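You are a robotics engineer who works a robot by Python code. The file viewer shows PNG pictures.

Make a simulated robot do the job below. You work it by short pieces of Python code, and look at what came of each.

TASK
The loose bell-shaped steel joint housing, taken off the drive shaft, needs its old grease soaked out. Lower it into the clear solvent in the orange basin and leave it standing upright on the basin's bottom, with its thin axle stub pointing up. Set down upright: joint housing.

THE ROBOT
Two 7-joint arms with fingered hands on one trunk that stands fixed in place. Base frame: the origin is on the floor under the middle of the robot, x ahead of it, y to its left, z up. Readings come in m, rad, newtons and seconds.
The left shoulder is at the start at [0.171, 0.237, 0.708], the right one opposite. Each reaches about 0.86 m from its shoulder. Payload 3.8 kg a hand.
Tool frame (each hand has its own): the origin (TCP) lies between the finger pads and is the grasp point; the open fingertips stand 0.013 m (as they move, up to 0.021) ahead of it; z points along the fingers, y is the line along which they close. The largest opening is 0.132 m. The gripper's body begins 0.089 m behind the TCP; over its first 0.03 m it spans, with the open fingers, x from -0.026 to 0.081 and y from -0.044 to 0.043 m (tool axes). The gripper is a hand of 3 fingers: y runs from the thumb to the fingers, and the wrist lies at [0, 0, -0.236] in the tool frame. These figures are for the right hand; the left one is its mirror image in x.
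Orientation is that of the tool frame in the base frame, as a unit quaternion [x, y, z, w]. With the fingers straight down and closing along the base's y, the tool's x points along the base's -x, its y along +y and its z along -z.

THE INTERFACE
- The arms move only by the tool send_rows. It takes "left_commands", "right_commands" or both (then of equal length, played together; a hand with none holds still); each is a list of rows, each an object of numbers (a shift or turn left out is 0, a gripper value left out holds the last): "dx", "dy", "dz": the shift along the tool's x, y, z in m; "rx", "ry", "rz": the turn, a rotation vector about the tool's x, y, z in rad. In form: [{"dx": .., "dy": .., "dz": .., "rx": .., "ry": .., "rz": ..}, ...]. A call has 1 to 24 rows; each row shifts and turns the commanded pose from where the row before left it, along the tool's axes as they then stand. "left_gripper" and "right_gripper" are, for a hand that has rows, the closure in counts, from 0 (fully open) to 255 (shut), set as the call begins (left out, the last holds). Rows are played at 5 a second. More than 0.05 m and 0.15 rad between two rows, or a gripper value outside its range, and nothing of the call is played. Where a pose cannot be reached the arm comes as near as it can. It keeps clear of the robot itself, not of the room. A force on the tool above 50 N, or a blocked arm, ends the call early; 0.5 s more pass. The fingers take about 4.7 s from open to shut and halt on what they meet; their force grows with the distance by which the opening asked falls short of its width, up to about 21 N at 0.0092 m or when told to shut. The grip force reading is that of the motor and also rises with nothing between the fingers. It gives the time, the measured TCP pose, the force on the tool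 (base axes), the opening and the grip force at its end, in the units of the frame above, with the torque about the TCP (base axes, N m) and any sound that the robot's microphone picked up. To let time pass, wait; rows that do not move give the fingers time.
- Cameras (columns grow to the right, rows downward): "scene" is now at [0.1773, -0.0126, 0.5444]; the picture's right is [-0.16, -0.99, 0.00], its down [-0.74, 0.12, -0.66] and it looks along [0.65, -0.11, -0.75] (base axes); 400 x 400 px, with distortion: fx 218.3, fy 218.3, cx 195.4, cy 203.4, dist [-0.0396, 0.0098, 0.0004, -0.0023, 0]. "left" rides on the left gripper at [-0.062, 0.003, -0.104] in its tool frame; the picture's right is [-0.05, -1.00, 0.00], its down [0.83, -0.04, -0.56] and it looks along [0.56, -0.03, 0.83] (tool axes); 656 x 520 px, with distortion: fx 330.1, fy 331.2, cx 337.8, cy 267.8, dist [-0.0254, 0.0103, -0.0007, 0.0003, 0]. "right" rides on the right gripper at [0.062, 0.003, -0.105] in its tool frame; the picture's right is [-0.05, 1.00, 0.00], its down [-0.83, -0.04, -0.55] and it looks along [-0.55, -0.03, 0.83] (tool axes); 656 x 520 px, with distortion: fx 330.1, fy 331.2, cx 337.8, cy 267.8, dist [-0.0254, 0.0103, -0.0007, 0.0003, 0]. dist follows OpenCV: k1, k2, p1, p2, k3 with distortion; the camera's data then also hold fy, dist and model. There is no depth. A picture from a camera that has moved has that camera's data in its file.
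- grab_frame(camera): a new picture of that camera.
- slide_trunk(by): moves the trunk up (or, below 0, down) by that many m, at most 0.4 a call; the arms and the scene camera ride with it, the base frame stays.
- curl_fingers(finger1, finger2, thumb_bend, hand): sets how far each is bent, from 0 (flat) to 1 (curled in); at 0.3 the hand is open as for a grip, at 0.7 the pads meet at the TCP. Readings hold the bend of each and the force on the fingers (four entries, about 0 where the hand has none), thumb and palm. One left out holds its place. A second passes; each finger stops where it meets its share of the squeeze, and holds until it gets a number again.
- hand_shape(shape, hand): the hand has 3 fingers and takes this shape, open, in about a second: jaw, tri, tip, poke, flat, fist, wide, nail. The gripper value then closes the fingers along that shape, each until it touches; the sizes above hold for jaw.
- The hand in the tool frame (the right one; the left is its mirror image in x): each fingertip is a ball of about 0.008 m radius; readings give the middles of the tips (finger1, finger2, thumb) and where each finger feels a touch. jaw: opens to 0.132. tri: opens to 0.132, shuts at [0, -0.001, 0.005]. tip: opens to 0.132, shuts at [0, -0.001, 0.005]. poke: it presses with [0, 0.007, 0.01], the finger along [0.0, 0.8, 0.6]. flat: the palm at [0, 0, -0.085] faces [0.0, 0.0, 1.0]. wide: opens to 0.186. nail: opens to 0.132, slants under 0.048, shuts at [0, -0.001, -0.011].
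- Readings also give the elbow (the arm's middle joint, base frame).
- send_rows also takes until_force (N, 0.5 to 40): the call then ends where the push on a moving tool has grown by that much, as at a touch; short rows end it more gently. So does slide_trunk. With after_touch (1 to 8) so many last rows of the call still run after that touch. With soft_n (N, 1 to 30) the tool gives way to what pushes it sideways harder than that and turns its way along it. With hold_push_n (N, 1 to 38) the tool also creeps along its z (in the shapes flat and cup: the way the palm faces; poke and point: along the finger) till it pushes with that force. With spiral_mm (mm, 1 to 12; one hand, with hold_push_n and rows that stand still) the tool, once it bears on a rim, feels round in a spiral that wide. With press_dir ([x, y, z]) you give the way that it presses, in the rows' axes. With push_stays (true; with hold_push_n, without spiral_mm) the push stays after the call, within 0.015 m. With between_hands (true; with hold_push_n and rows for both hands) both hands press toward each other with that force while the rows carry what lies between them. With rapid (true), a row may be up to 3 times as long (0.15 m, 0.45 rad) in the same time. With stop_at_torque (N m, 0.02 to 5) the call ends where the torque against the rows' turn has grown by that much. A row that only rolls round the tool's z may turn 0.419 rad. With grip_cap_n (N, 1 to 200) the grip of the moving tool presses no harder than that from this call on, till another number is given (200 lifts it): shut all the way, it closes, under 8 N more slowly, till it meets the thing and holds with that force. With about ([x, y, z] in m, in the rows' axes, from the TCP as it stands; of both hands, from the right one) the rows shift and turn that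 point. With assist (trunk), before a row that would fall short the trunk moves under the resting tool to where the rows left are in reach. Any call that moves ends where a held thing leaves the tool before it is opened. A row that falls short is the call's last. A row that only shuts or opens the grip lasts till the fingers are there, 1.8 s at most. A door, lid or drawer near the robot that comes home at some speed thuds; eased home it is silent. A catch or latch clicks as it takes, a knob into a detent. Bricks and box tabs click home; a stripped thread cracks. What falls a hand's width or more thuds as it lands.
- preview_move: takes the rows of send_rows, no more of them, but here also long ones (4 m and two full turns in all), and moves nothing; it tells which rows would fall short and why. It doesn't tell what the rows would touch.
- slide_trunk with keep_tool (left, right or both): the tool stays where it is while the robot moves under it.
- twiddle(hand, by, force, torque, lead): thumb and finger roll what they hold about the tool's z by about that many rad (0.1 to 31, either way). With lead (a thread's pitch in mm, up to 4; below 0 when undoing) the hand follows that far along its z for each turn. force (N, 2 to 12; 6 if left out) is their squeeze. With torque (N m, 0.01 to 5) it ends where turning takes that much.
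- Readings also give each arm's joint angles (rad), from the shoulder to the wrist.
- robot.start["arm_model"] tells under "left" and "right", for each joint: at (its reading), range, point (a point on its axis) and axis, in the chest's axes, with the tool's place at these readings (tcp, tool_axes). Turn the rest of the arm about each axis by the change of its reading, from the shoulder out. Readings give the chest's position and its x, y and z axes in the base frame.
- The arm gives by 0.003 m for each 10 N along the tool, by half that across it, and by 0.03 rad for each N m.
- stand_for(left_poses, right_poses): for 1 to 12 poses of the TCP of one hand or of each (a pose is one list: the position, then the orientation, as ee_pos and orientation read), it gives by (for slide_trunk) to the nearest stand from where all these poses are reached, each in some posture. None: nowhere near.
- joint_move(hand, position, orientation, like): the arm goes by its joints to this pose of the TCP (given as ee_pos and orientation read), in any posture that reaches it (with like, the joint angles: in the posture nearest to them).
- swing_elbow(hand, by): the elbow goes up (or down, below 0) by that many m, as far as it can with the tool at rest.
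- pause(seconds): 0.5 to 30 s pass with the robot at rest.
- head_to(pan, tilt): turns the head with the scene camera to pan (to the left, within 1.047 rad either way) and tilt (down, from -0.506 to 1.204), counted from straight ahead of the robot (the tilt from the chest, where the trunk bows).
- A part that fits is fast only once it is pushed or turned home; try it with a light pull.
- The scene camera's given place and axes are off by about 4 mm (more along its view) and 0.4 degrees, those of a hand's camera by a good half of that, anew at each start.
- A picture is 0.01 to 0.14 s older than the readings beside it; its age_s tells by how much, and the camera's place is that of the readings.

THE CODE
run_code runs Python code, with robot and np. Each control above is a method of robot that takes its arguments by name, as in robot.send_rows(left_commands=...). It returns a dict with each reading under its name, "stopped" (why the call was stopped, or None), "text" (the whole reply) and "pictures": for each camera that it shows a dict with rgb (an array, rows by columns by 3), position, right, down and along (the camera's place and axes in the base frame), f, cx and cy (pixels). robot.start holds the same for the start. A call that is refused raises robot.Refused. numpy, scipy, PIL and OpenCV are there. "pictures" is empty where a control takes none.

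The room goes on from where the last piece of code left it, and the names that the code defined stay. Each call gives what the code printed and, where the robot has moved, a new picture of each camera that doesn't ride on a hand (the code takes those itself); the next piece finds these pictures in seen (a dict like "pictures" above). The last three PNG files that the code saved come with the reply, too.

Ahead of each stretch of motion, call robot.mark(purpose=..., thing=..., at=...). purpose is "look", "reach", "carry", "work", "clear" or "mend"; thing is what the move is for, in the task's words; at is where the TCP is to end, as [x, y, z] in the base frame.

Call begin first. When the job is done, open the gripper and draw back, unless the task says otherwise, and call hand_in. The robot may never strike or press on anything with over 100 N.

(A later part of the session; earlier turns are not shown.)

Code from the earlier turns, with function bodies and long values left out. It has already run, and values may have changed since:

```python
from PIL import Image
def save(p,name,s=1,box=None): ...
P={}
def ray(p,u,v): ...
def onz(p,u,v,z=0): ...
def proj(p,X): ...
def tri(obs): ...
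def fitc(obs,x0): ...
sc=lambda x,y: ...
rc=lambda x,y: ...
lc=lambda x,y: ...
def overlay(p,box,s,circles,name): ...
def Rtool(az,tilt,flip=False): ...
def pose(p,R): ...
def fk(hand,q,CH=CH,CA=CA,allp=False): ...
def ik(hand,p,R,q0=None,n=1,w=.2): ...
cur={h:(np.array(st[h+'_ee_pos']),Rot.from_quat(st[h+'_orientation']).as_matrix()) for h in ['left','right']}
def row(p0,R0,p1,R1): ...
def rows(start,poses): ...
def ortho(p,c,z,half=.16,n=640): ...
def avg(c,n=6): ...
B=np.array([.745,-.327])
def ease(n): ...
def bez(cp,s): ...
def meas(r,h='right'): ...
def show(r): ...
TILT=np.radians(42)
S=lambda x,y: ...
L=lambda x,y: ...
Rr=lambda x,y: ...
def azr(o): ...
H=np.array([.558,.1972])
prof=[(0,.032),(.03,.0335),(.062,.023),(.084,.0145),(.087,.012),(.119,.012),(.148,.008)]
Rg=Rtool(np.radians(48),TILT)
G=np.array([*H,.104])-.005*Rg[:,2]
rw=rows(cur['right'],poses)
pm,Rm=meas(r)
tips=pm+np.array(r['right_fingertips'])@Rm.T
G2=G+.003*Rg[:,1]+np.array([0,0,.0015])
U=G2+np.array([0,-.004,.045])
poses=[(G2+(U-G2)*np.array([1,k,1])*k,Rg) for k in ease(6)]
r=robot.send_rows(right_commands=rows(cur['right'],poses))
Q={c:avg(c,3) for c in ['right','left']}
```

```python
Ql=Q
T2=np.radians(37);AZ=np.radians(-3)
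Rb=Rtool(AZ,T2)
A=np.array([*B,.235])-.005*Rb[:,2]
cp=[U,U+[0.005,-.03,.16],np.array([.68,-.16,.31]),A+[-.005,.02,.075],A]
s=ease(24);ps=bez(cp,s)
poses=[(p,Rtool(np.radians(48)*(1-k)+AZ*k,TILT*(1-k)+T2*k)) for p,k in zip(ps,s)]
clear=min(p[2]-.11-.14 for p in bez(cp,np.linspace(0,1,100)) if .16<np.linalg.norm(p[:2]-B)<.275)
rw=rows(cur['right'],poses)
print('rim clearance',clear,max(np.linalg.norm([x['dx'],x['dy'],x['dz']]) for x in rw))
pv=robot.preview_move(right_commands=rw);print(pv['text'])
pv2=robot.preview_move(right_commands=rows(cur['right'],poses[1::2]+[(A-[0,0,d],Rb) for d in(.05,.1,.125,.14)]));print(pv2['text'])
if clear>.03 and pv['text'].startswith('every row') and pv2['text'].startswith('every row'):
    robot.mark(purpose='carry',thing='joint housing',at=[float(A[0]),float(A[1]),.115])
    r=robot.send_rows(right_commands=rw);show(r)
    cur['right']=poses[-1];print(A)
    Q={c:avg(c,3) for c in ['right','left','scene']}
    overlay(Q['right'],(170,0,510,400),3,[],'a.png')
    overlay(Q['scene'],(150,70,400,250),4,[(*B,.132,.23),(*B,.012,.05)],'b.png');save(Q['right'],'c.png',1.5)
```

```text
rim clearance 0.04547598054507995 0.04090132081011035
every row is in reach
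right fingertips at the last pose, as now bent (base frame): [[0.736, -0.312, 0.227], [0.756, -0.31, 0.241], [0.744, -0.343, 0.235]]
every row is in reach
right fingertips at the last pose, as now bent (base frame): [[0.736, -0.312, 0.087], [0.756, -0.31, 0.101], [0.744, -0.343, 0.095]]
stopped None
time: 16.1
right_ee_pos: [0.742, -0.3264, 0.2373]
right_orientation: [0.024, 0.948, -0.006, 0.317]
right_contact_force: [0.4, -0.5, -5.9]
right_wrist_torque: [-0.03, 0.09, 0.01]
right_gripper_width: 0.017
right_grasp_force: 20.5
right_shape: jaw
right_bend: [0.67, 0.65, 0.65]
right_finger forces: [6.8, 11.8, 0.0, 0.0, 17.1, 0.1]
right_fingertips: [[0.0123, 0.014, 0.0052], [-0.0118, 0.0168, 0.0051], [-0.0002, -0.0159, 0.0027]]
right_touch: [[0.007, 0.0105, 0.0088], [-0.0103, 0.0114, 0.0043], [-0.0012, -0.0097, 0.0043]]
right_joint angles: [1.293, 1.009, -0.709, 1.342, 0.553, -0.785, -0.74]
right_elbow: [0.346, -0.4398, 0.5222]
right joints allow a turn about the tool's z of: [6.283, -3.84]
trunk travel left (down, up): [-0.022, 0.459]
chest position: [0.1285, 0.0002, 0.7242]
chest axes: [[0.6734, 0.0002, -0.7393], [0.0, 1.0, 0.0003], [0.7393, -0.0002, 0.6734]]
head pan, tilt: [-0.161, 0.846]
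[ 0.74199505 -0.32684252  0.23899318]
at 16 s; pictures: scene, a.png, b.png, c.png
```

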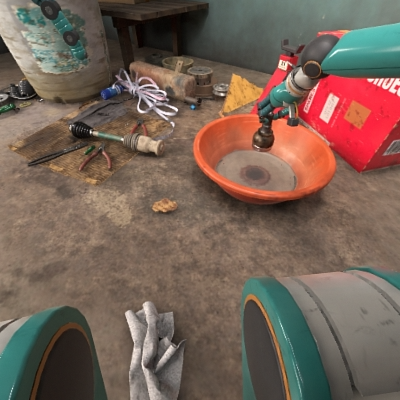

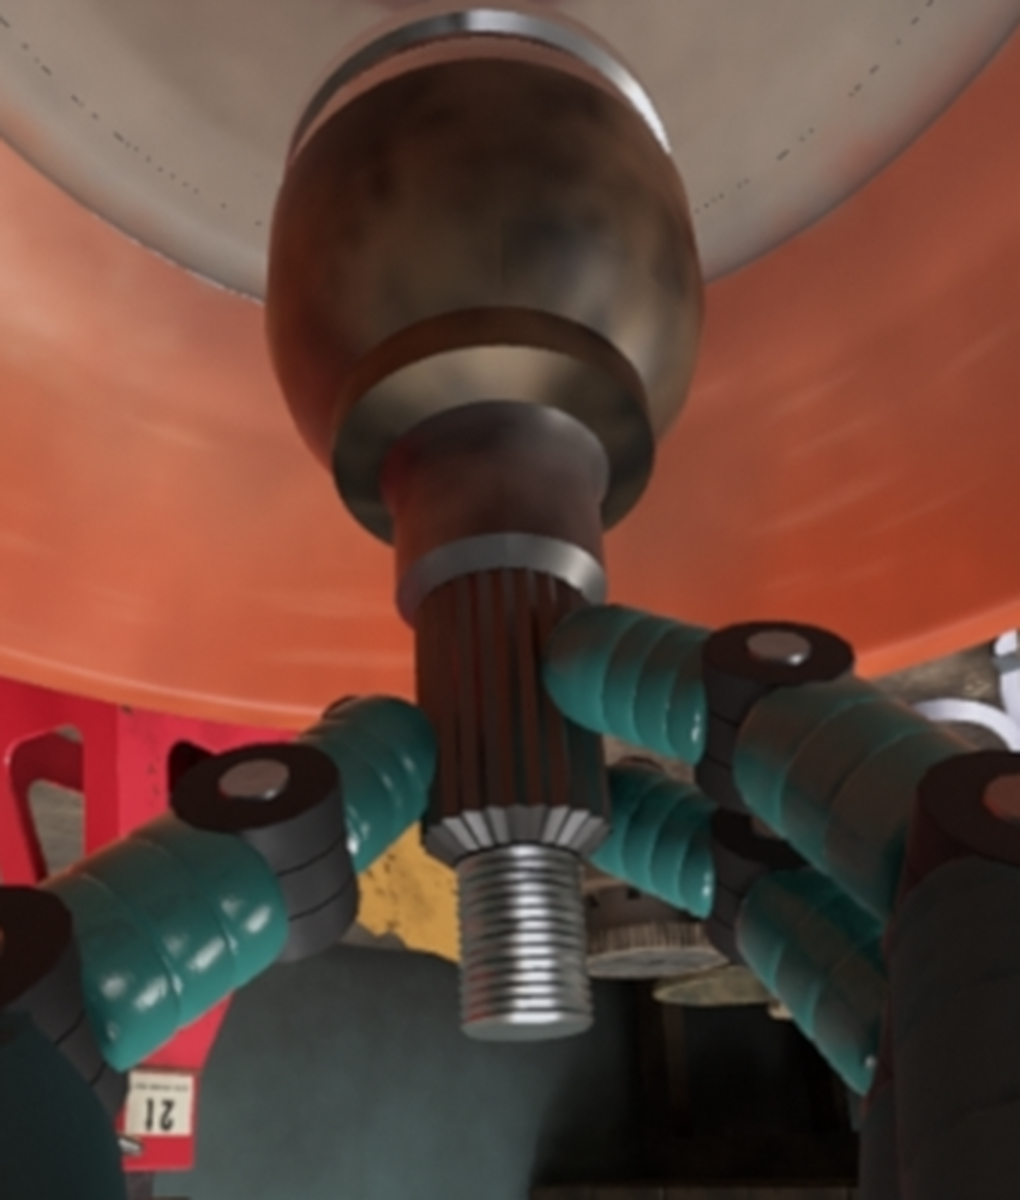

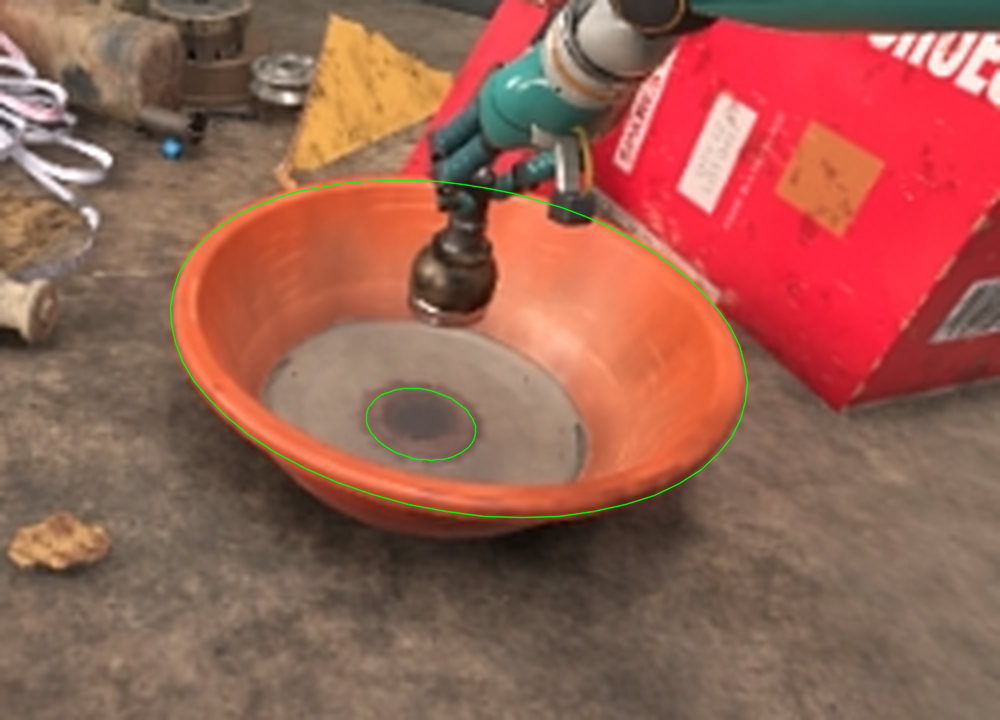

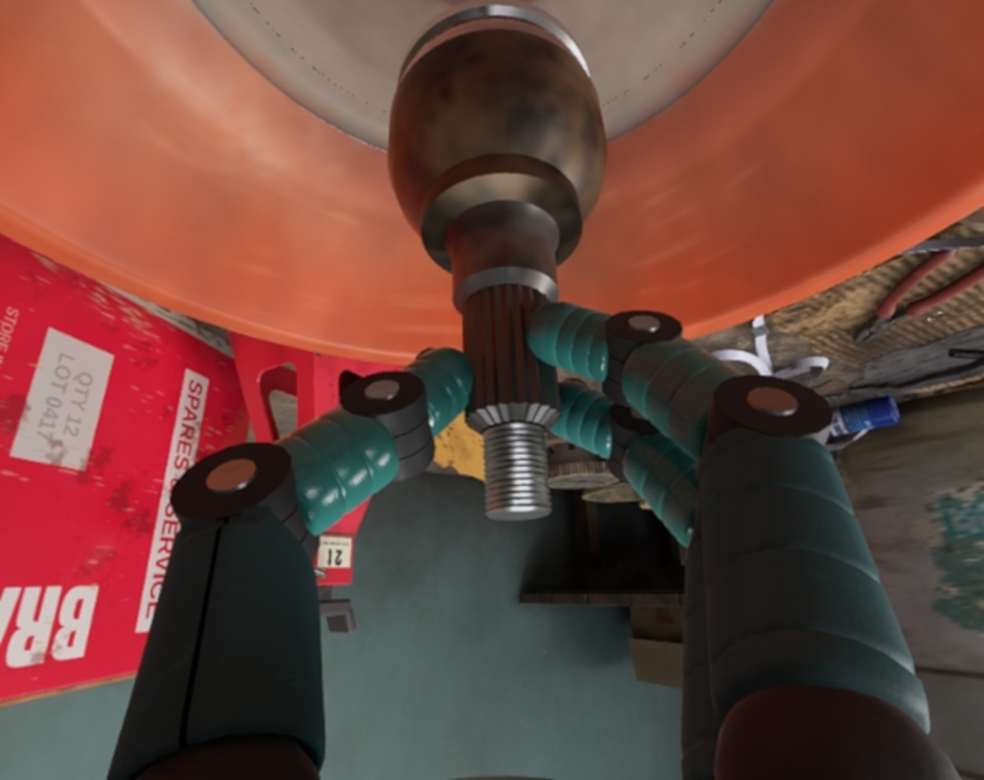

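```python
A2=A.copy();A2[2]=.147;A2[0]-=.003
poses=[(A+(A2-A)*k,Rb) for k in [.04,.14,.28,.43,.58,.72,.84,.93,1]]
robot.mark(purpose='carry',thing='joint housing',at=[float(A2[0]),float(A2[1]),.115])
r=robot.send_rows(right_commands=rows(cur['right'],poses));cur['right']=poses[-1]
print(r['stopped'],r['right_ee_pos'],r['right_contact_force'])
if r['stopped'] is None and r['right_contact_force'][2]<-3.5:
    poses=[(A2-[0,0,.003*k],Rb) for k in range(1,16)]
    r=robot.send_rows(right_commands=rows(cur['right'],poses),until_force=4);show(r)
Q={c:avg(c,3) for c in ['right','scene']}
overlay(Q['right'],(170,0,510,400),3,[],'a.png')
overlay(Q['scene'],(180,90,350,220),6,[],'b.png');
```

```text
None [0.7393, -0.3261, 0.1464] [0.1, 0.1, -7.3]
stopped stopped in row 13 (right hand): the force on the tool changed by as much as was asked; the commanded pose now lies on the row's line, as far along as the tool got
time: 21.2
right_ee_pos: [0.7401, -0.3257, 0.1156]
right_orientation: [0.023, 0.948, -0.006, 0.316]
right_contact_force: [0.5, 0.4, -5.0]
right_wrist_torque: [-0.03, 0.05, 0.0]
right_gripper_width: 0.0169
right_grasp_force: 21.1
right_shape: jaw
right_bend: [0.67, 0.65, 0.65]
right_finger forces: [7.5, 12.4, 0.0, 0.0, 18.0, 0.1]
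right_fingertips: [[0.0123, 0.014, 0.0052], [-0.012, 0.0155, 0.006], [0.0003, -0.0152, 0.0039]]
right_touch: [[0.0078, 0.0115, 0.0094], [-0.0101, 0.0109, 0.004], [-0.0009, -0.0108, 0.0044]]
right_joint angles: [1.34, 0.74, -0.789, 0.799, 0.51, -0.438, -0.84]
right_elbow: [0.3551, -0.3651, 0.4767]
right joints allow a turn about the tool's z of: [6.283, -4.363]
trunk travel left (down, up): [-0.023, 0.459]
chest position: [0.1284, 0.0003, 0.7242]
chest axes: [[0.6736, 0.0001, -0.7391], [0.0, 1.0, 0.0002], [0.7391, -0.0001, 0.6736]]
head pan, tilt: [-0.161, 0.846]
stopped in row 13 (right hand): the force on the tool changed by as much as was asked; the commanded pose now lies on the row's line, as far along as the tool got
at 21 s; pictures: scene, a.png, b.png
```

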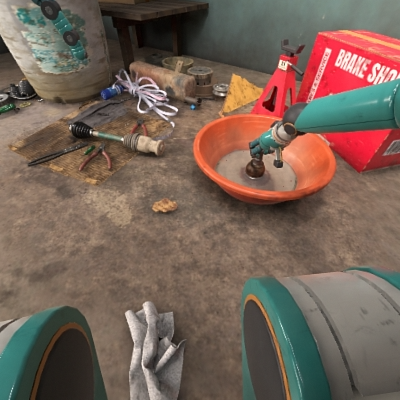

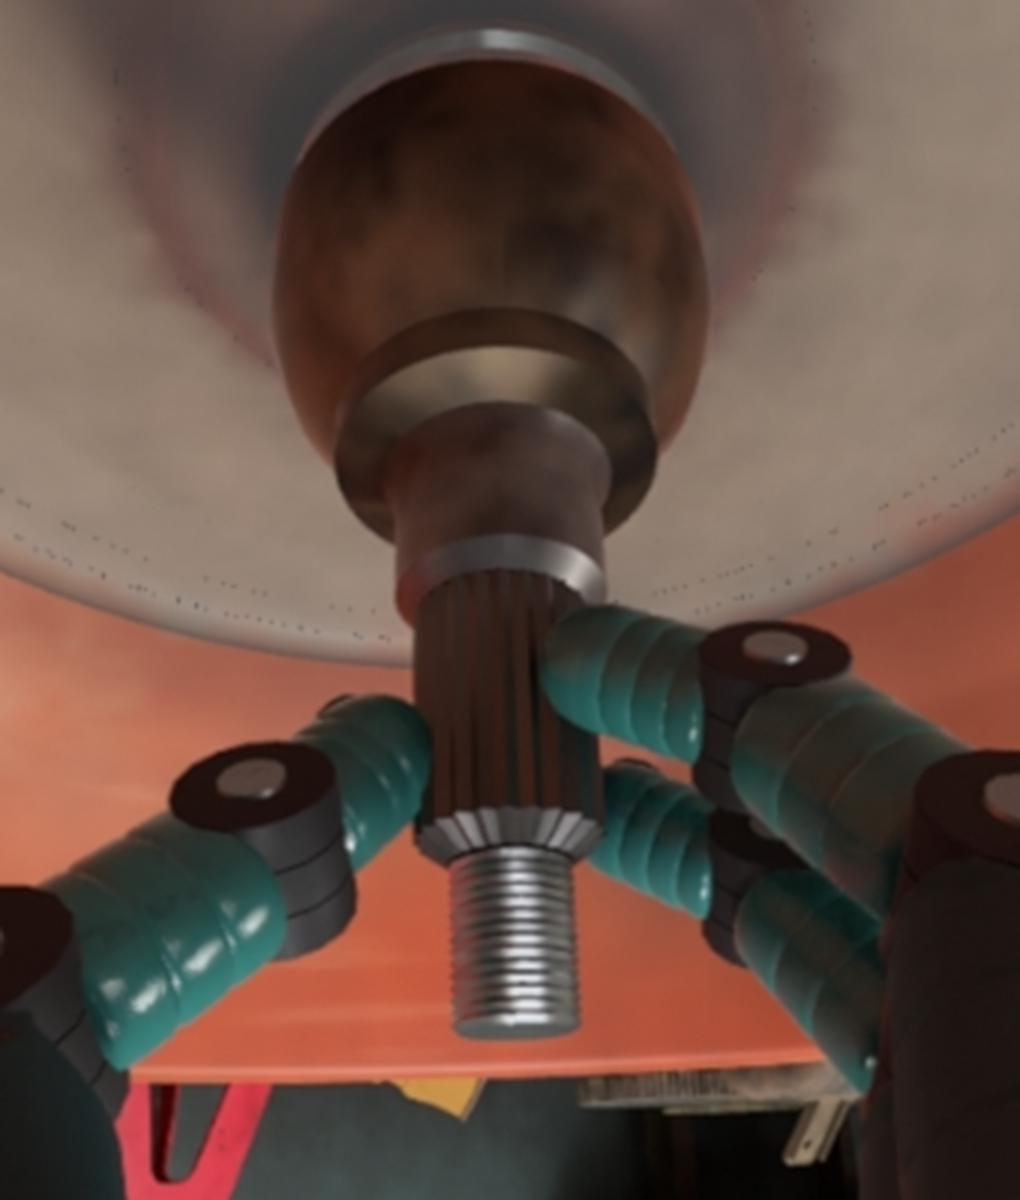

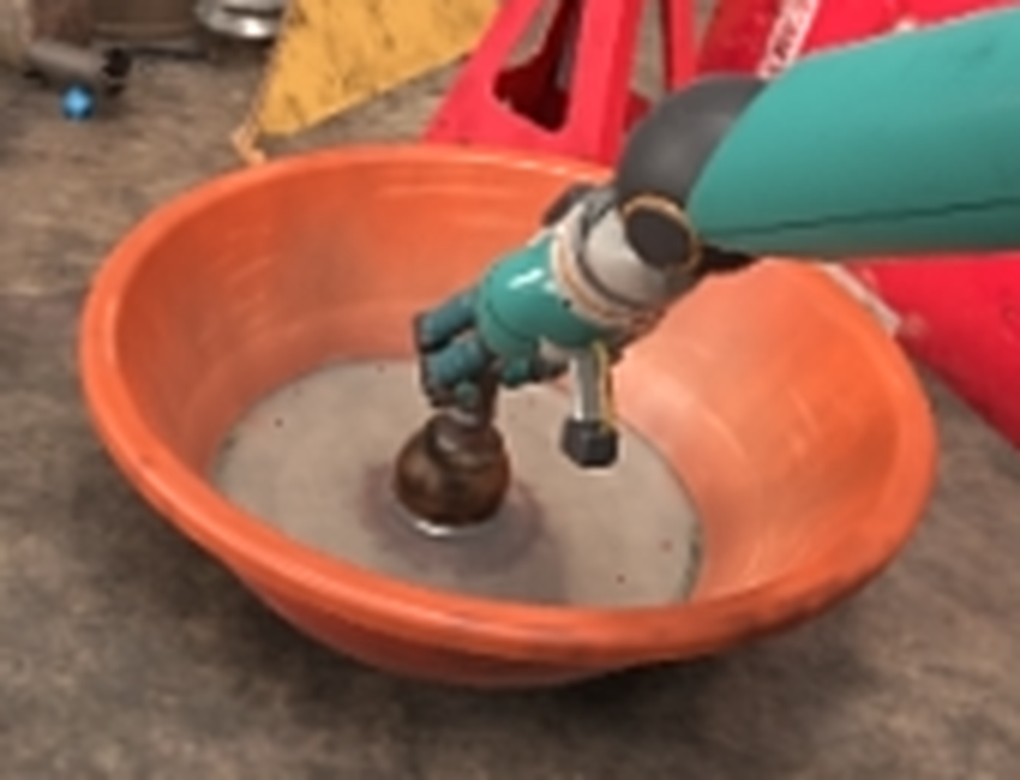

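```python
c0=np.array([A2[0],A2[1],r['right_ee_pos'][2]]);cur['right']=(c0,Rb)
d=np.array([.003,0,-.003])
poses=[(c0+d*k,Rb) for k in(.35,.7,1,1,1)]
robot.mark(purpose='carry',thing='joint housing',at=[float(v) for v in c0+d])
r=robot.send_rows(right_commands=rows(cur['right'],poses));cur['right']=poses[-1];show(r)
Q={c:avg(c,3) for c in ['right']}
overlay(Q['right'],(170,0,510,400),3,[],'a.png');
```

```text
stopped None
time: 22.3
right_ee_pos: [0.7436, -0.3263, 0.1135]
right_orientation: [0.023, 0.948, -0.006, 0.316]
right_contact_force: [0.8, 0.3, -2.5]
right_mean force: [0.05, 0.42, -2.54]
right_wrist_torque: [-0.01, 0.12, -0.02]
right_gripper_width: 0.0169
right_grasp_force: 20.9
right_shape: jaw
right_bend: [0.67, 0.65, 0.65]
right_finger forces: [8.5, 12.6, 0.0, 0.0, 18.2, 0.1]
right_fingertips: [[0.0123, 0.014, 0.0052], [-0.012, 0.0155, 0.006], [0.0003, -0.0152, 0.0039]]
right_touch: [[0.0071, 0.0118, 0.0093], [-0.0094, 0.0115, 0.0041], [-0.0017, -0.0108, 0.0055]]
right_joint angles: [1.356, 0.73, -0.799, 0.764, 0.536, -0.421, -0.86]
right_elbow: [0.3629, -0.3592, 0.4777]
right joints allow a turn about the tool's z of: [6.283, -4.363]
trunk travel left (down, up): [-0.023, 0.459]
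chest position: [0.1283, 0.0004, 0.7242]
chest axes: [[0.6737, 0.0, -0.739], [0.0, 1.0, 0.0001], [0.739, 0.0, 0.6737]]
head pan, tilt: [-0.161, 0.846]
at 22 s; pictures: scene, a.png
```

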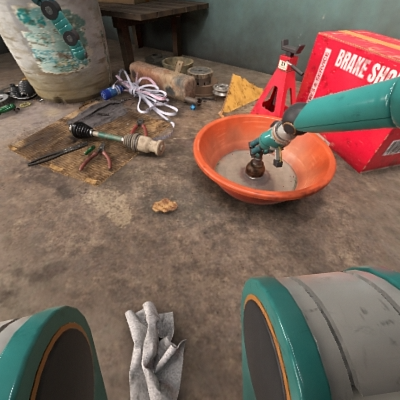

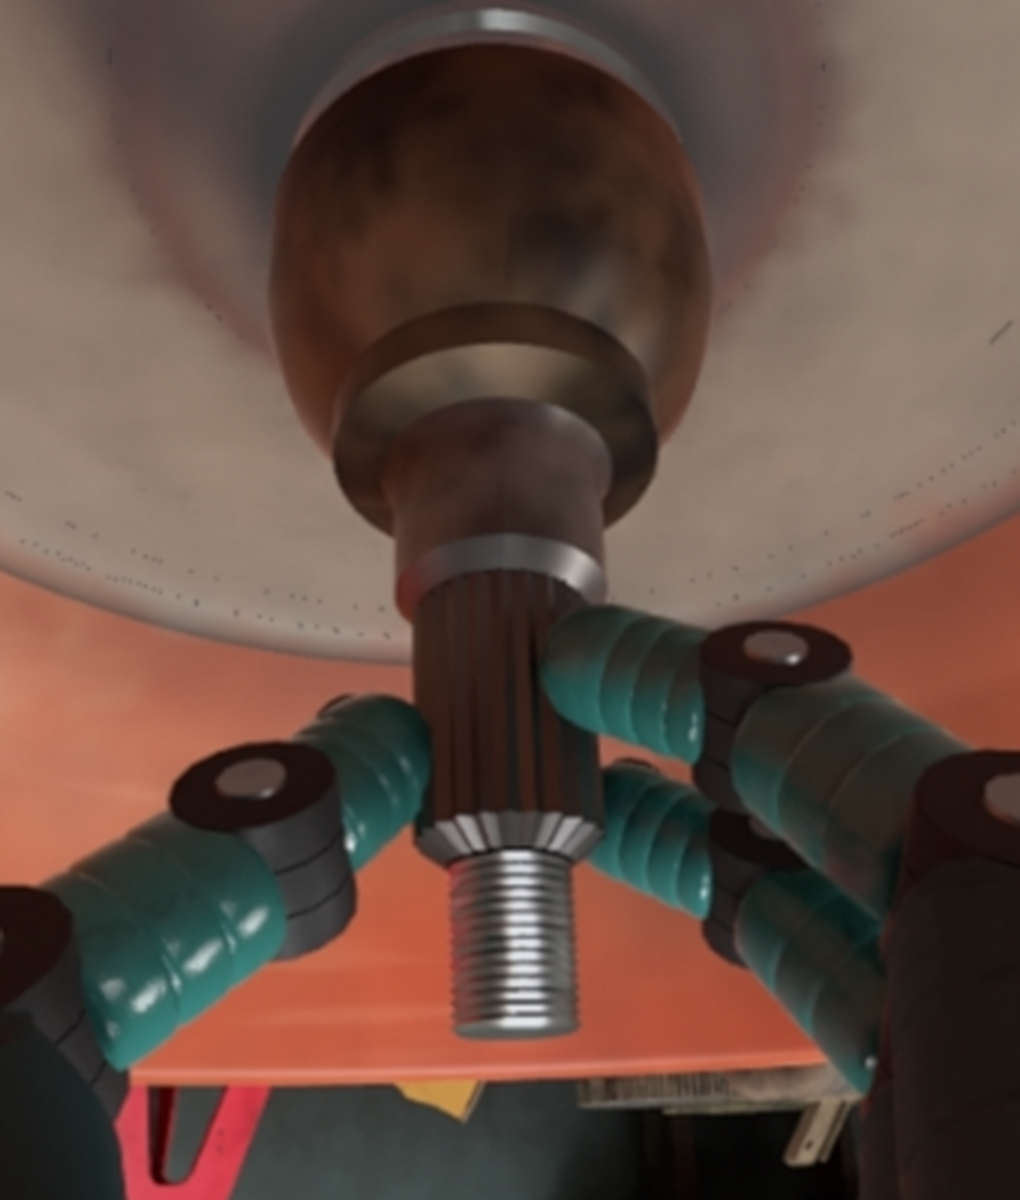

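```python
c1=cur['right'][0]
E=c1+np.array([-.12,.005,.21])
robot.mark(purpose='clear',thing='joint housing',at=[float(v) for v in E])
r=robot.send_rows(right_commands=[{'dx':0.0}],right_gripper=135)
print(r['stopped'],r['time'],r['right_gripper_width'],r['right_contact_force'],r['right_finger forces'])
q=robot.grab_frame(camera='right')['pictures']['right'];overlay(q,(170,0,510,400),2,[],'c.png')
if r['right_gripper_width']>.045 and max(r['right_finger forces'])<.6:
    poses=[(p,Rb) for p in bez([c1,c1-.09*Rb[:,2],E],ease(12))]
    r=robot.send_rows(right_commands=rows(cur['right'],poses),right_gripper=0);cur['right']=poses[-1];show(r)
Q={c:avg(c,3) for c in ['right','scene']}
save(Q['right'],'a.png',1.5)
overlay(Q['scene'],(180,90,350,220),6,[],'b.png');
```

```text
None 25.2 0.0615 [0.7, 0.4, -0.2] [0.0, 0.0, 0.0, 0.0, 0.0, 0.0]
stopped None
time: 27.9
right_ee_pos: [0.6229, -0.3214, 0.3209]
right_orientation: [0.024, 0.948, -0.008, 0.317]
right_contact_force: [0.0, 0.5, 0.7]
right_wrist_torque: [0.01, 0.03, 0.01]
right_gripper_width: 0.1309
right_grasp_force: 0.1
right_shape: jaw
right_bend: [0.3, 0.3, 0.28]
right_finger forces: [0.0, 0.0, 0.1, 0.0, 0.0, 0.0]
right_fingertips: [[0.0118, 0.0733, 0.0054], [-0.0123, 0.0744, 0.0048], [0.0003, -0.0745, 0.0036]]
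right_joint angles: [0.956, 1.281, -0.499, 2.012, 0.48, -1.052, -0.475]
right_elbow: [0.2658, -0.517, 0.571]
right joints allow a turn about the tool's z of: [6.283, -2.967]
trunk travel left (down, up): [-0.023, 0.459]
chest position: [0.1281, 0.0004, 0.7243]
chest axes: [[0.6739, 0.0, -0.7389], [0.0, 1.0, 0.0], [0.7389, 0.0, 0.6739]]
head pan, tilt: [-0.161, 0.846]
at 28 s; pictures: scene, c.png, a.png, b.png
```

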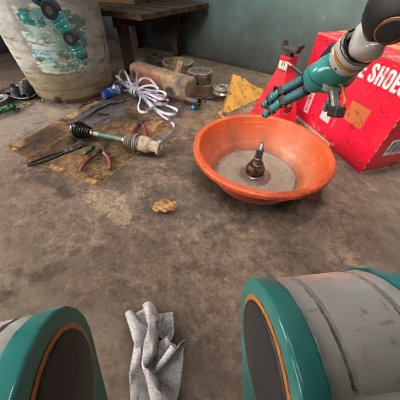

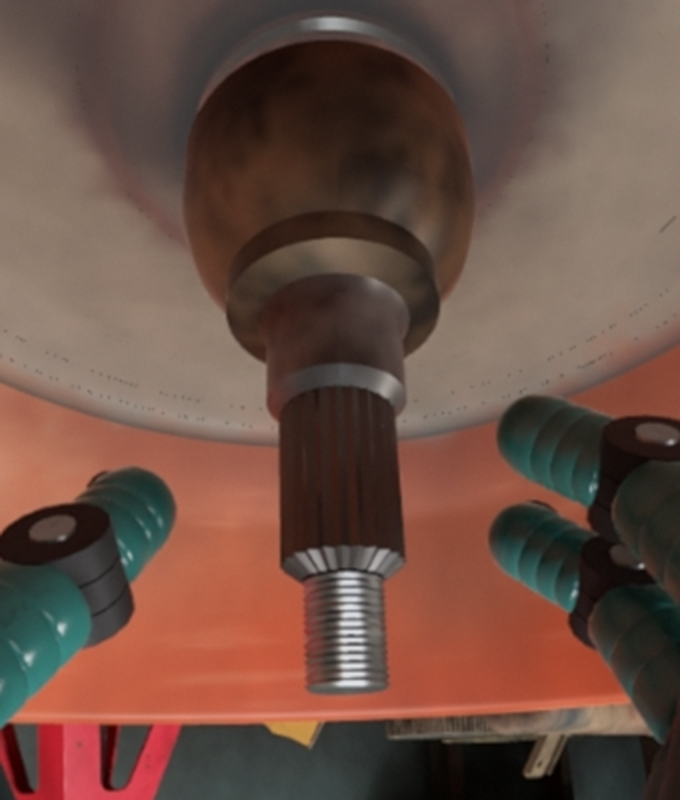

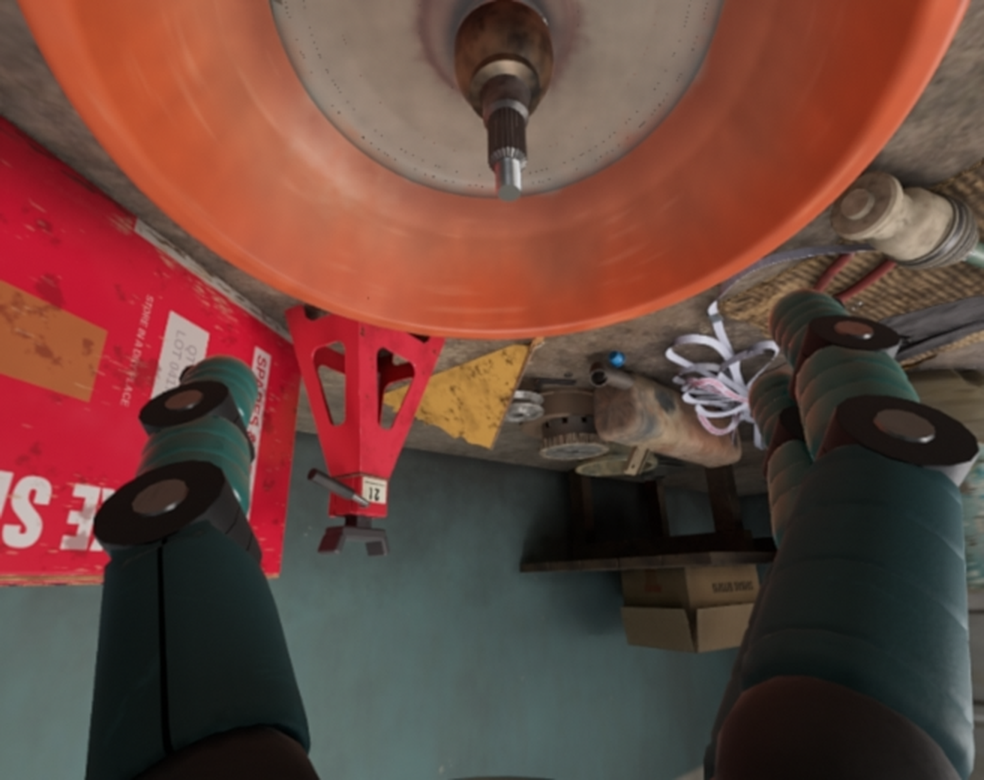

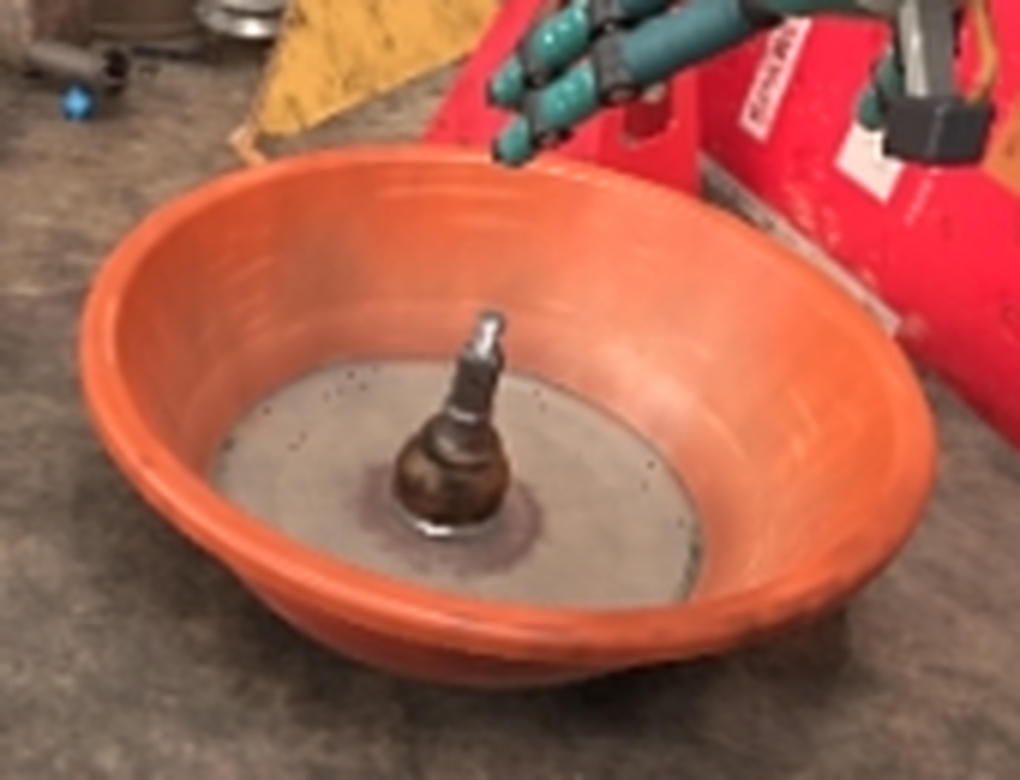

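```python
F={c:avg(c,4) for c in ['right','scene']}
top,e=tri([(F['right'],510/1.5-.5,191/1.5-.5),(q,170+347/2-.5,686/2-.5)]);print('top',top,e)
prof=[(0,.032),(.03,.0335),(.062,.023),(.087,.012),(.119,.012),(.141,.0075)]
cs=[(top[0],top[1],z+top[2]-.141,rr) for z,rr in prof]
a=overlay(F['right'],(276,0,396,150),5,cs,None);b=overlay(F['scene'],(230,135,280,185),15,cs,None);c=overlay(q,(230,0,440,375),2,cs,None)
Image.fromarray(np.hstack([a,b,c])).save('a.png')
Image.fromarray(np.hstack([P['scene']['rgb'],F['scene']['rgb']])).resize((1600,800),Image.LANCZOS).save('b.png')
```

```text
top [ 0.75263882 -0.32607306  0.1454718 ] [np.float64(0.00047539277271052945), np.float64(0.0004753927727105599)]
at 28 s; pictures: a.png, b.png
```

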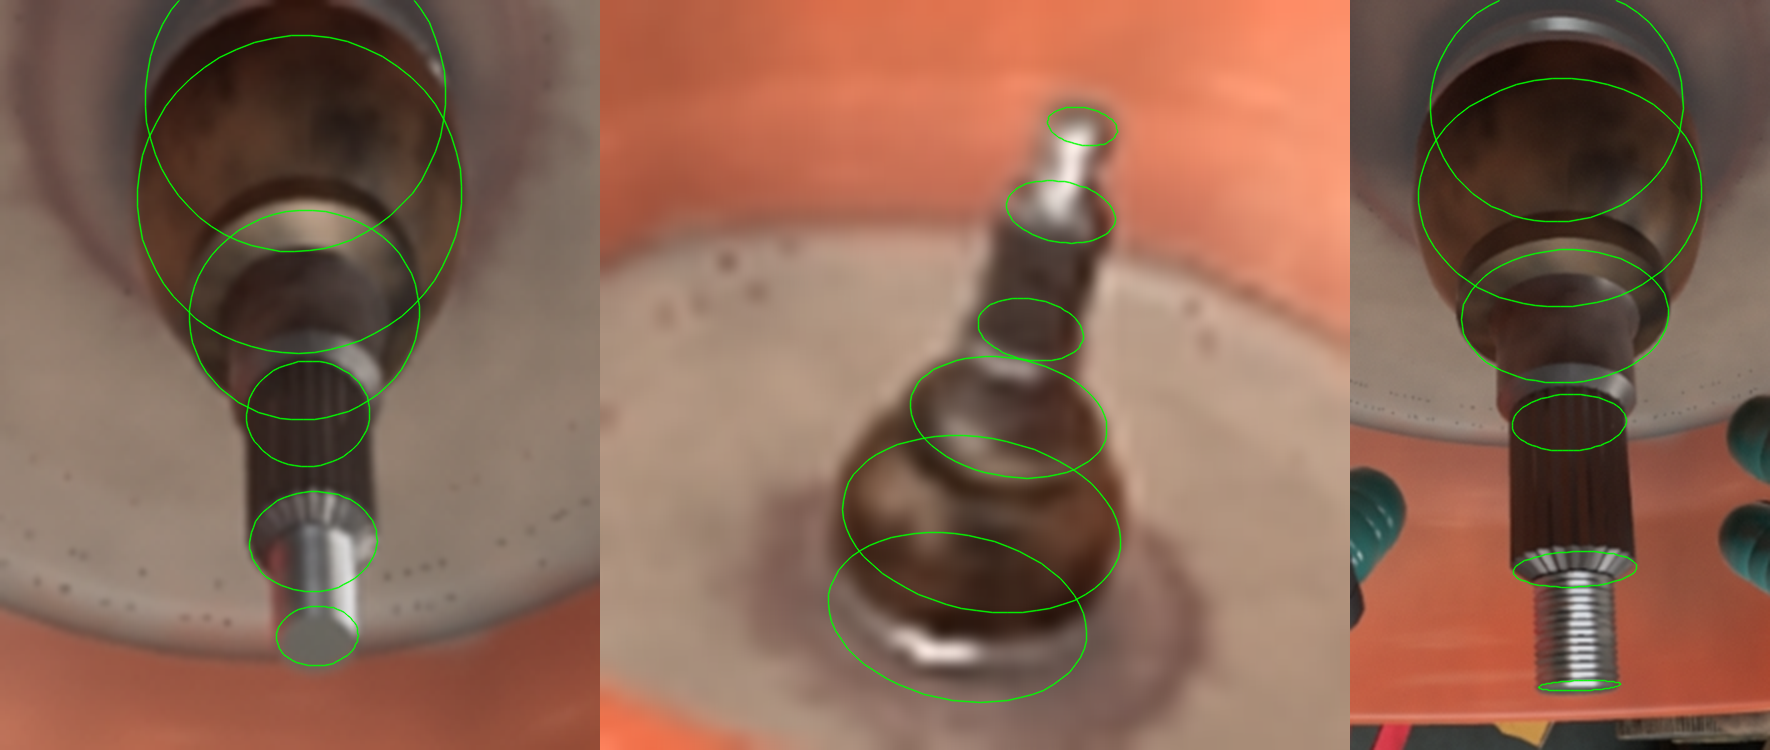

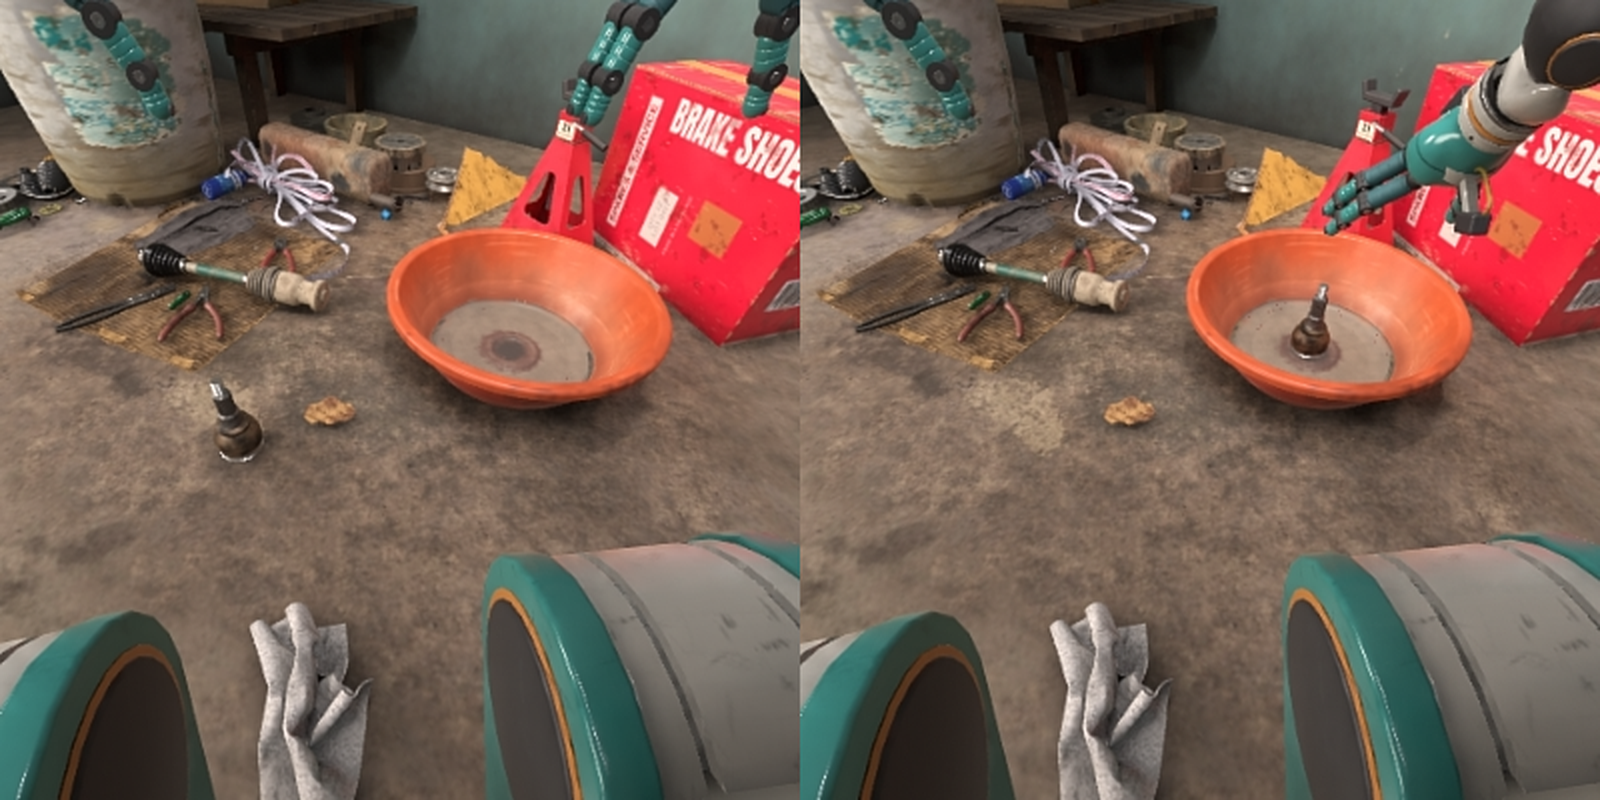

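Request:
hand_in()

```text
Handed in.
```

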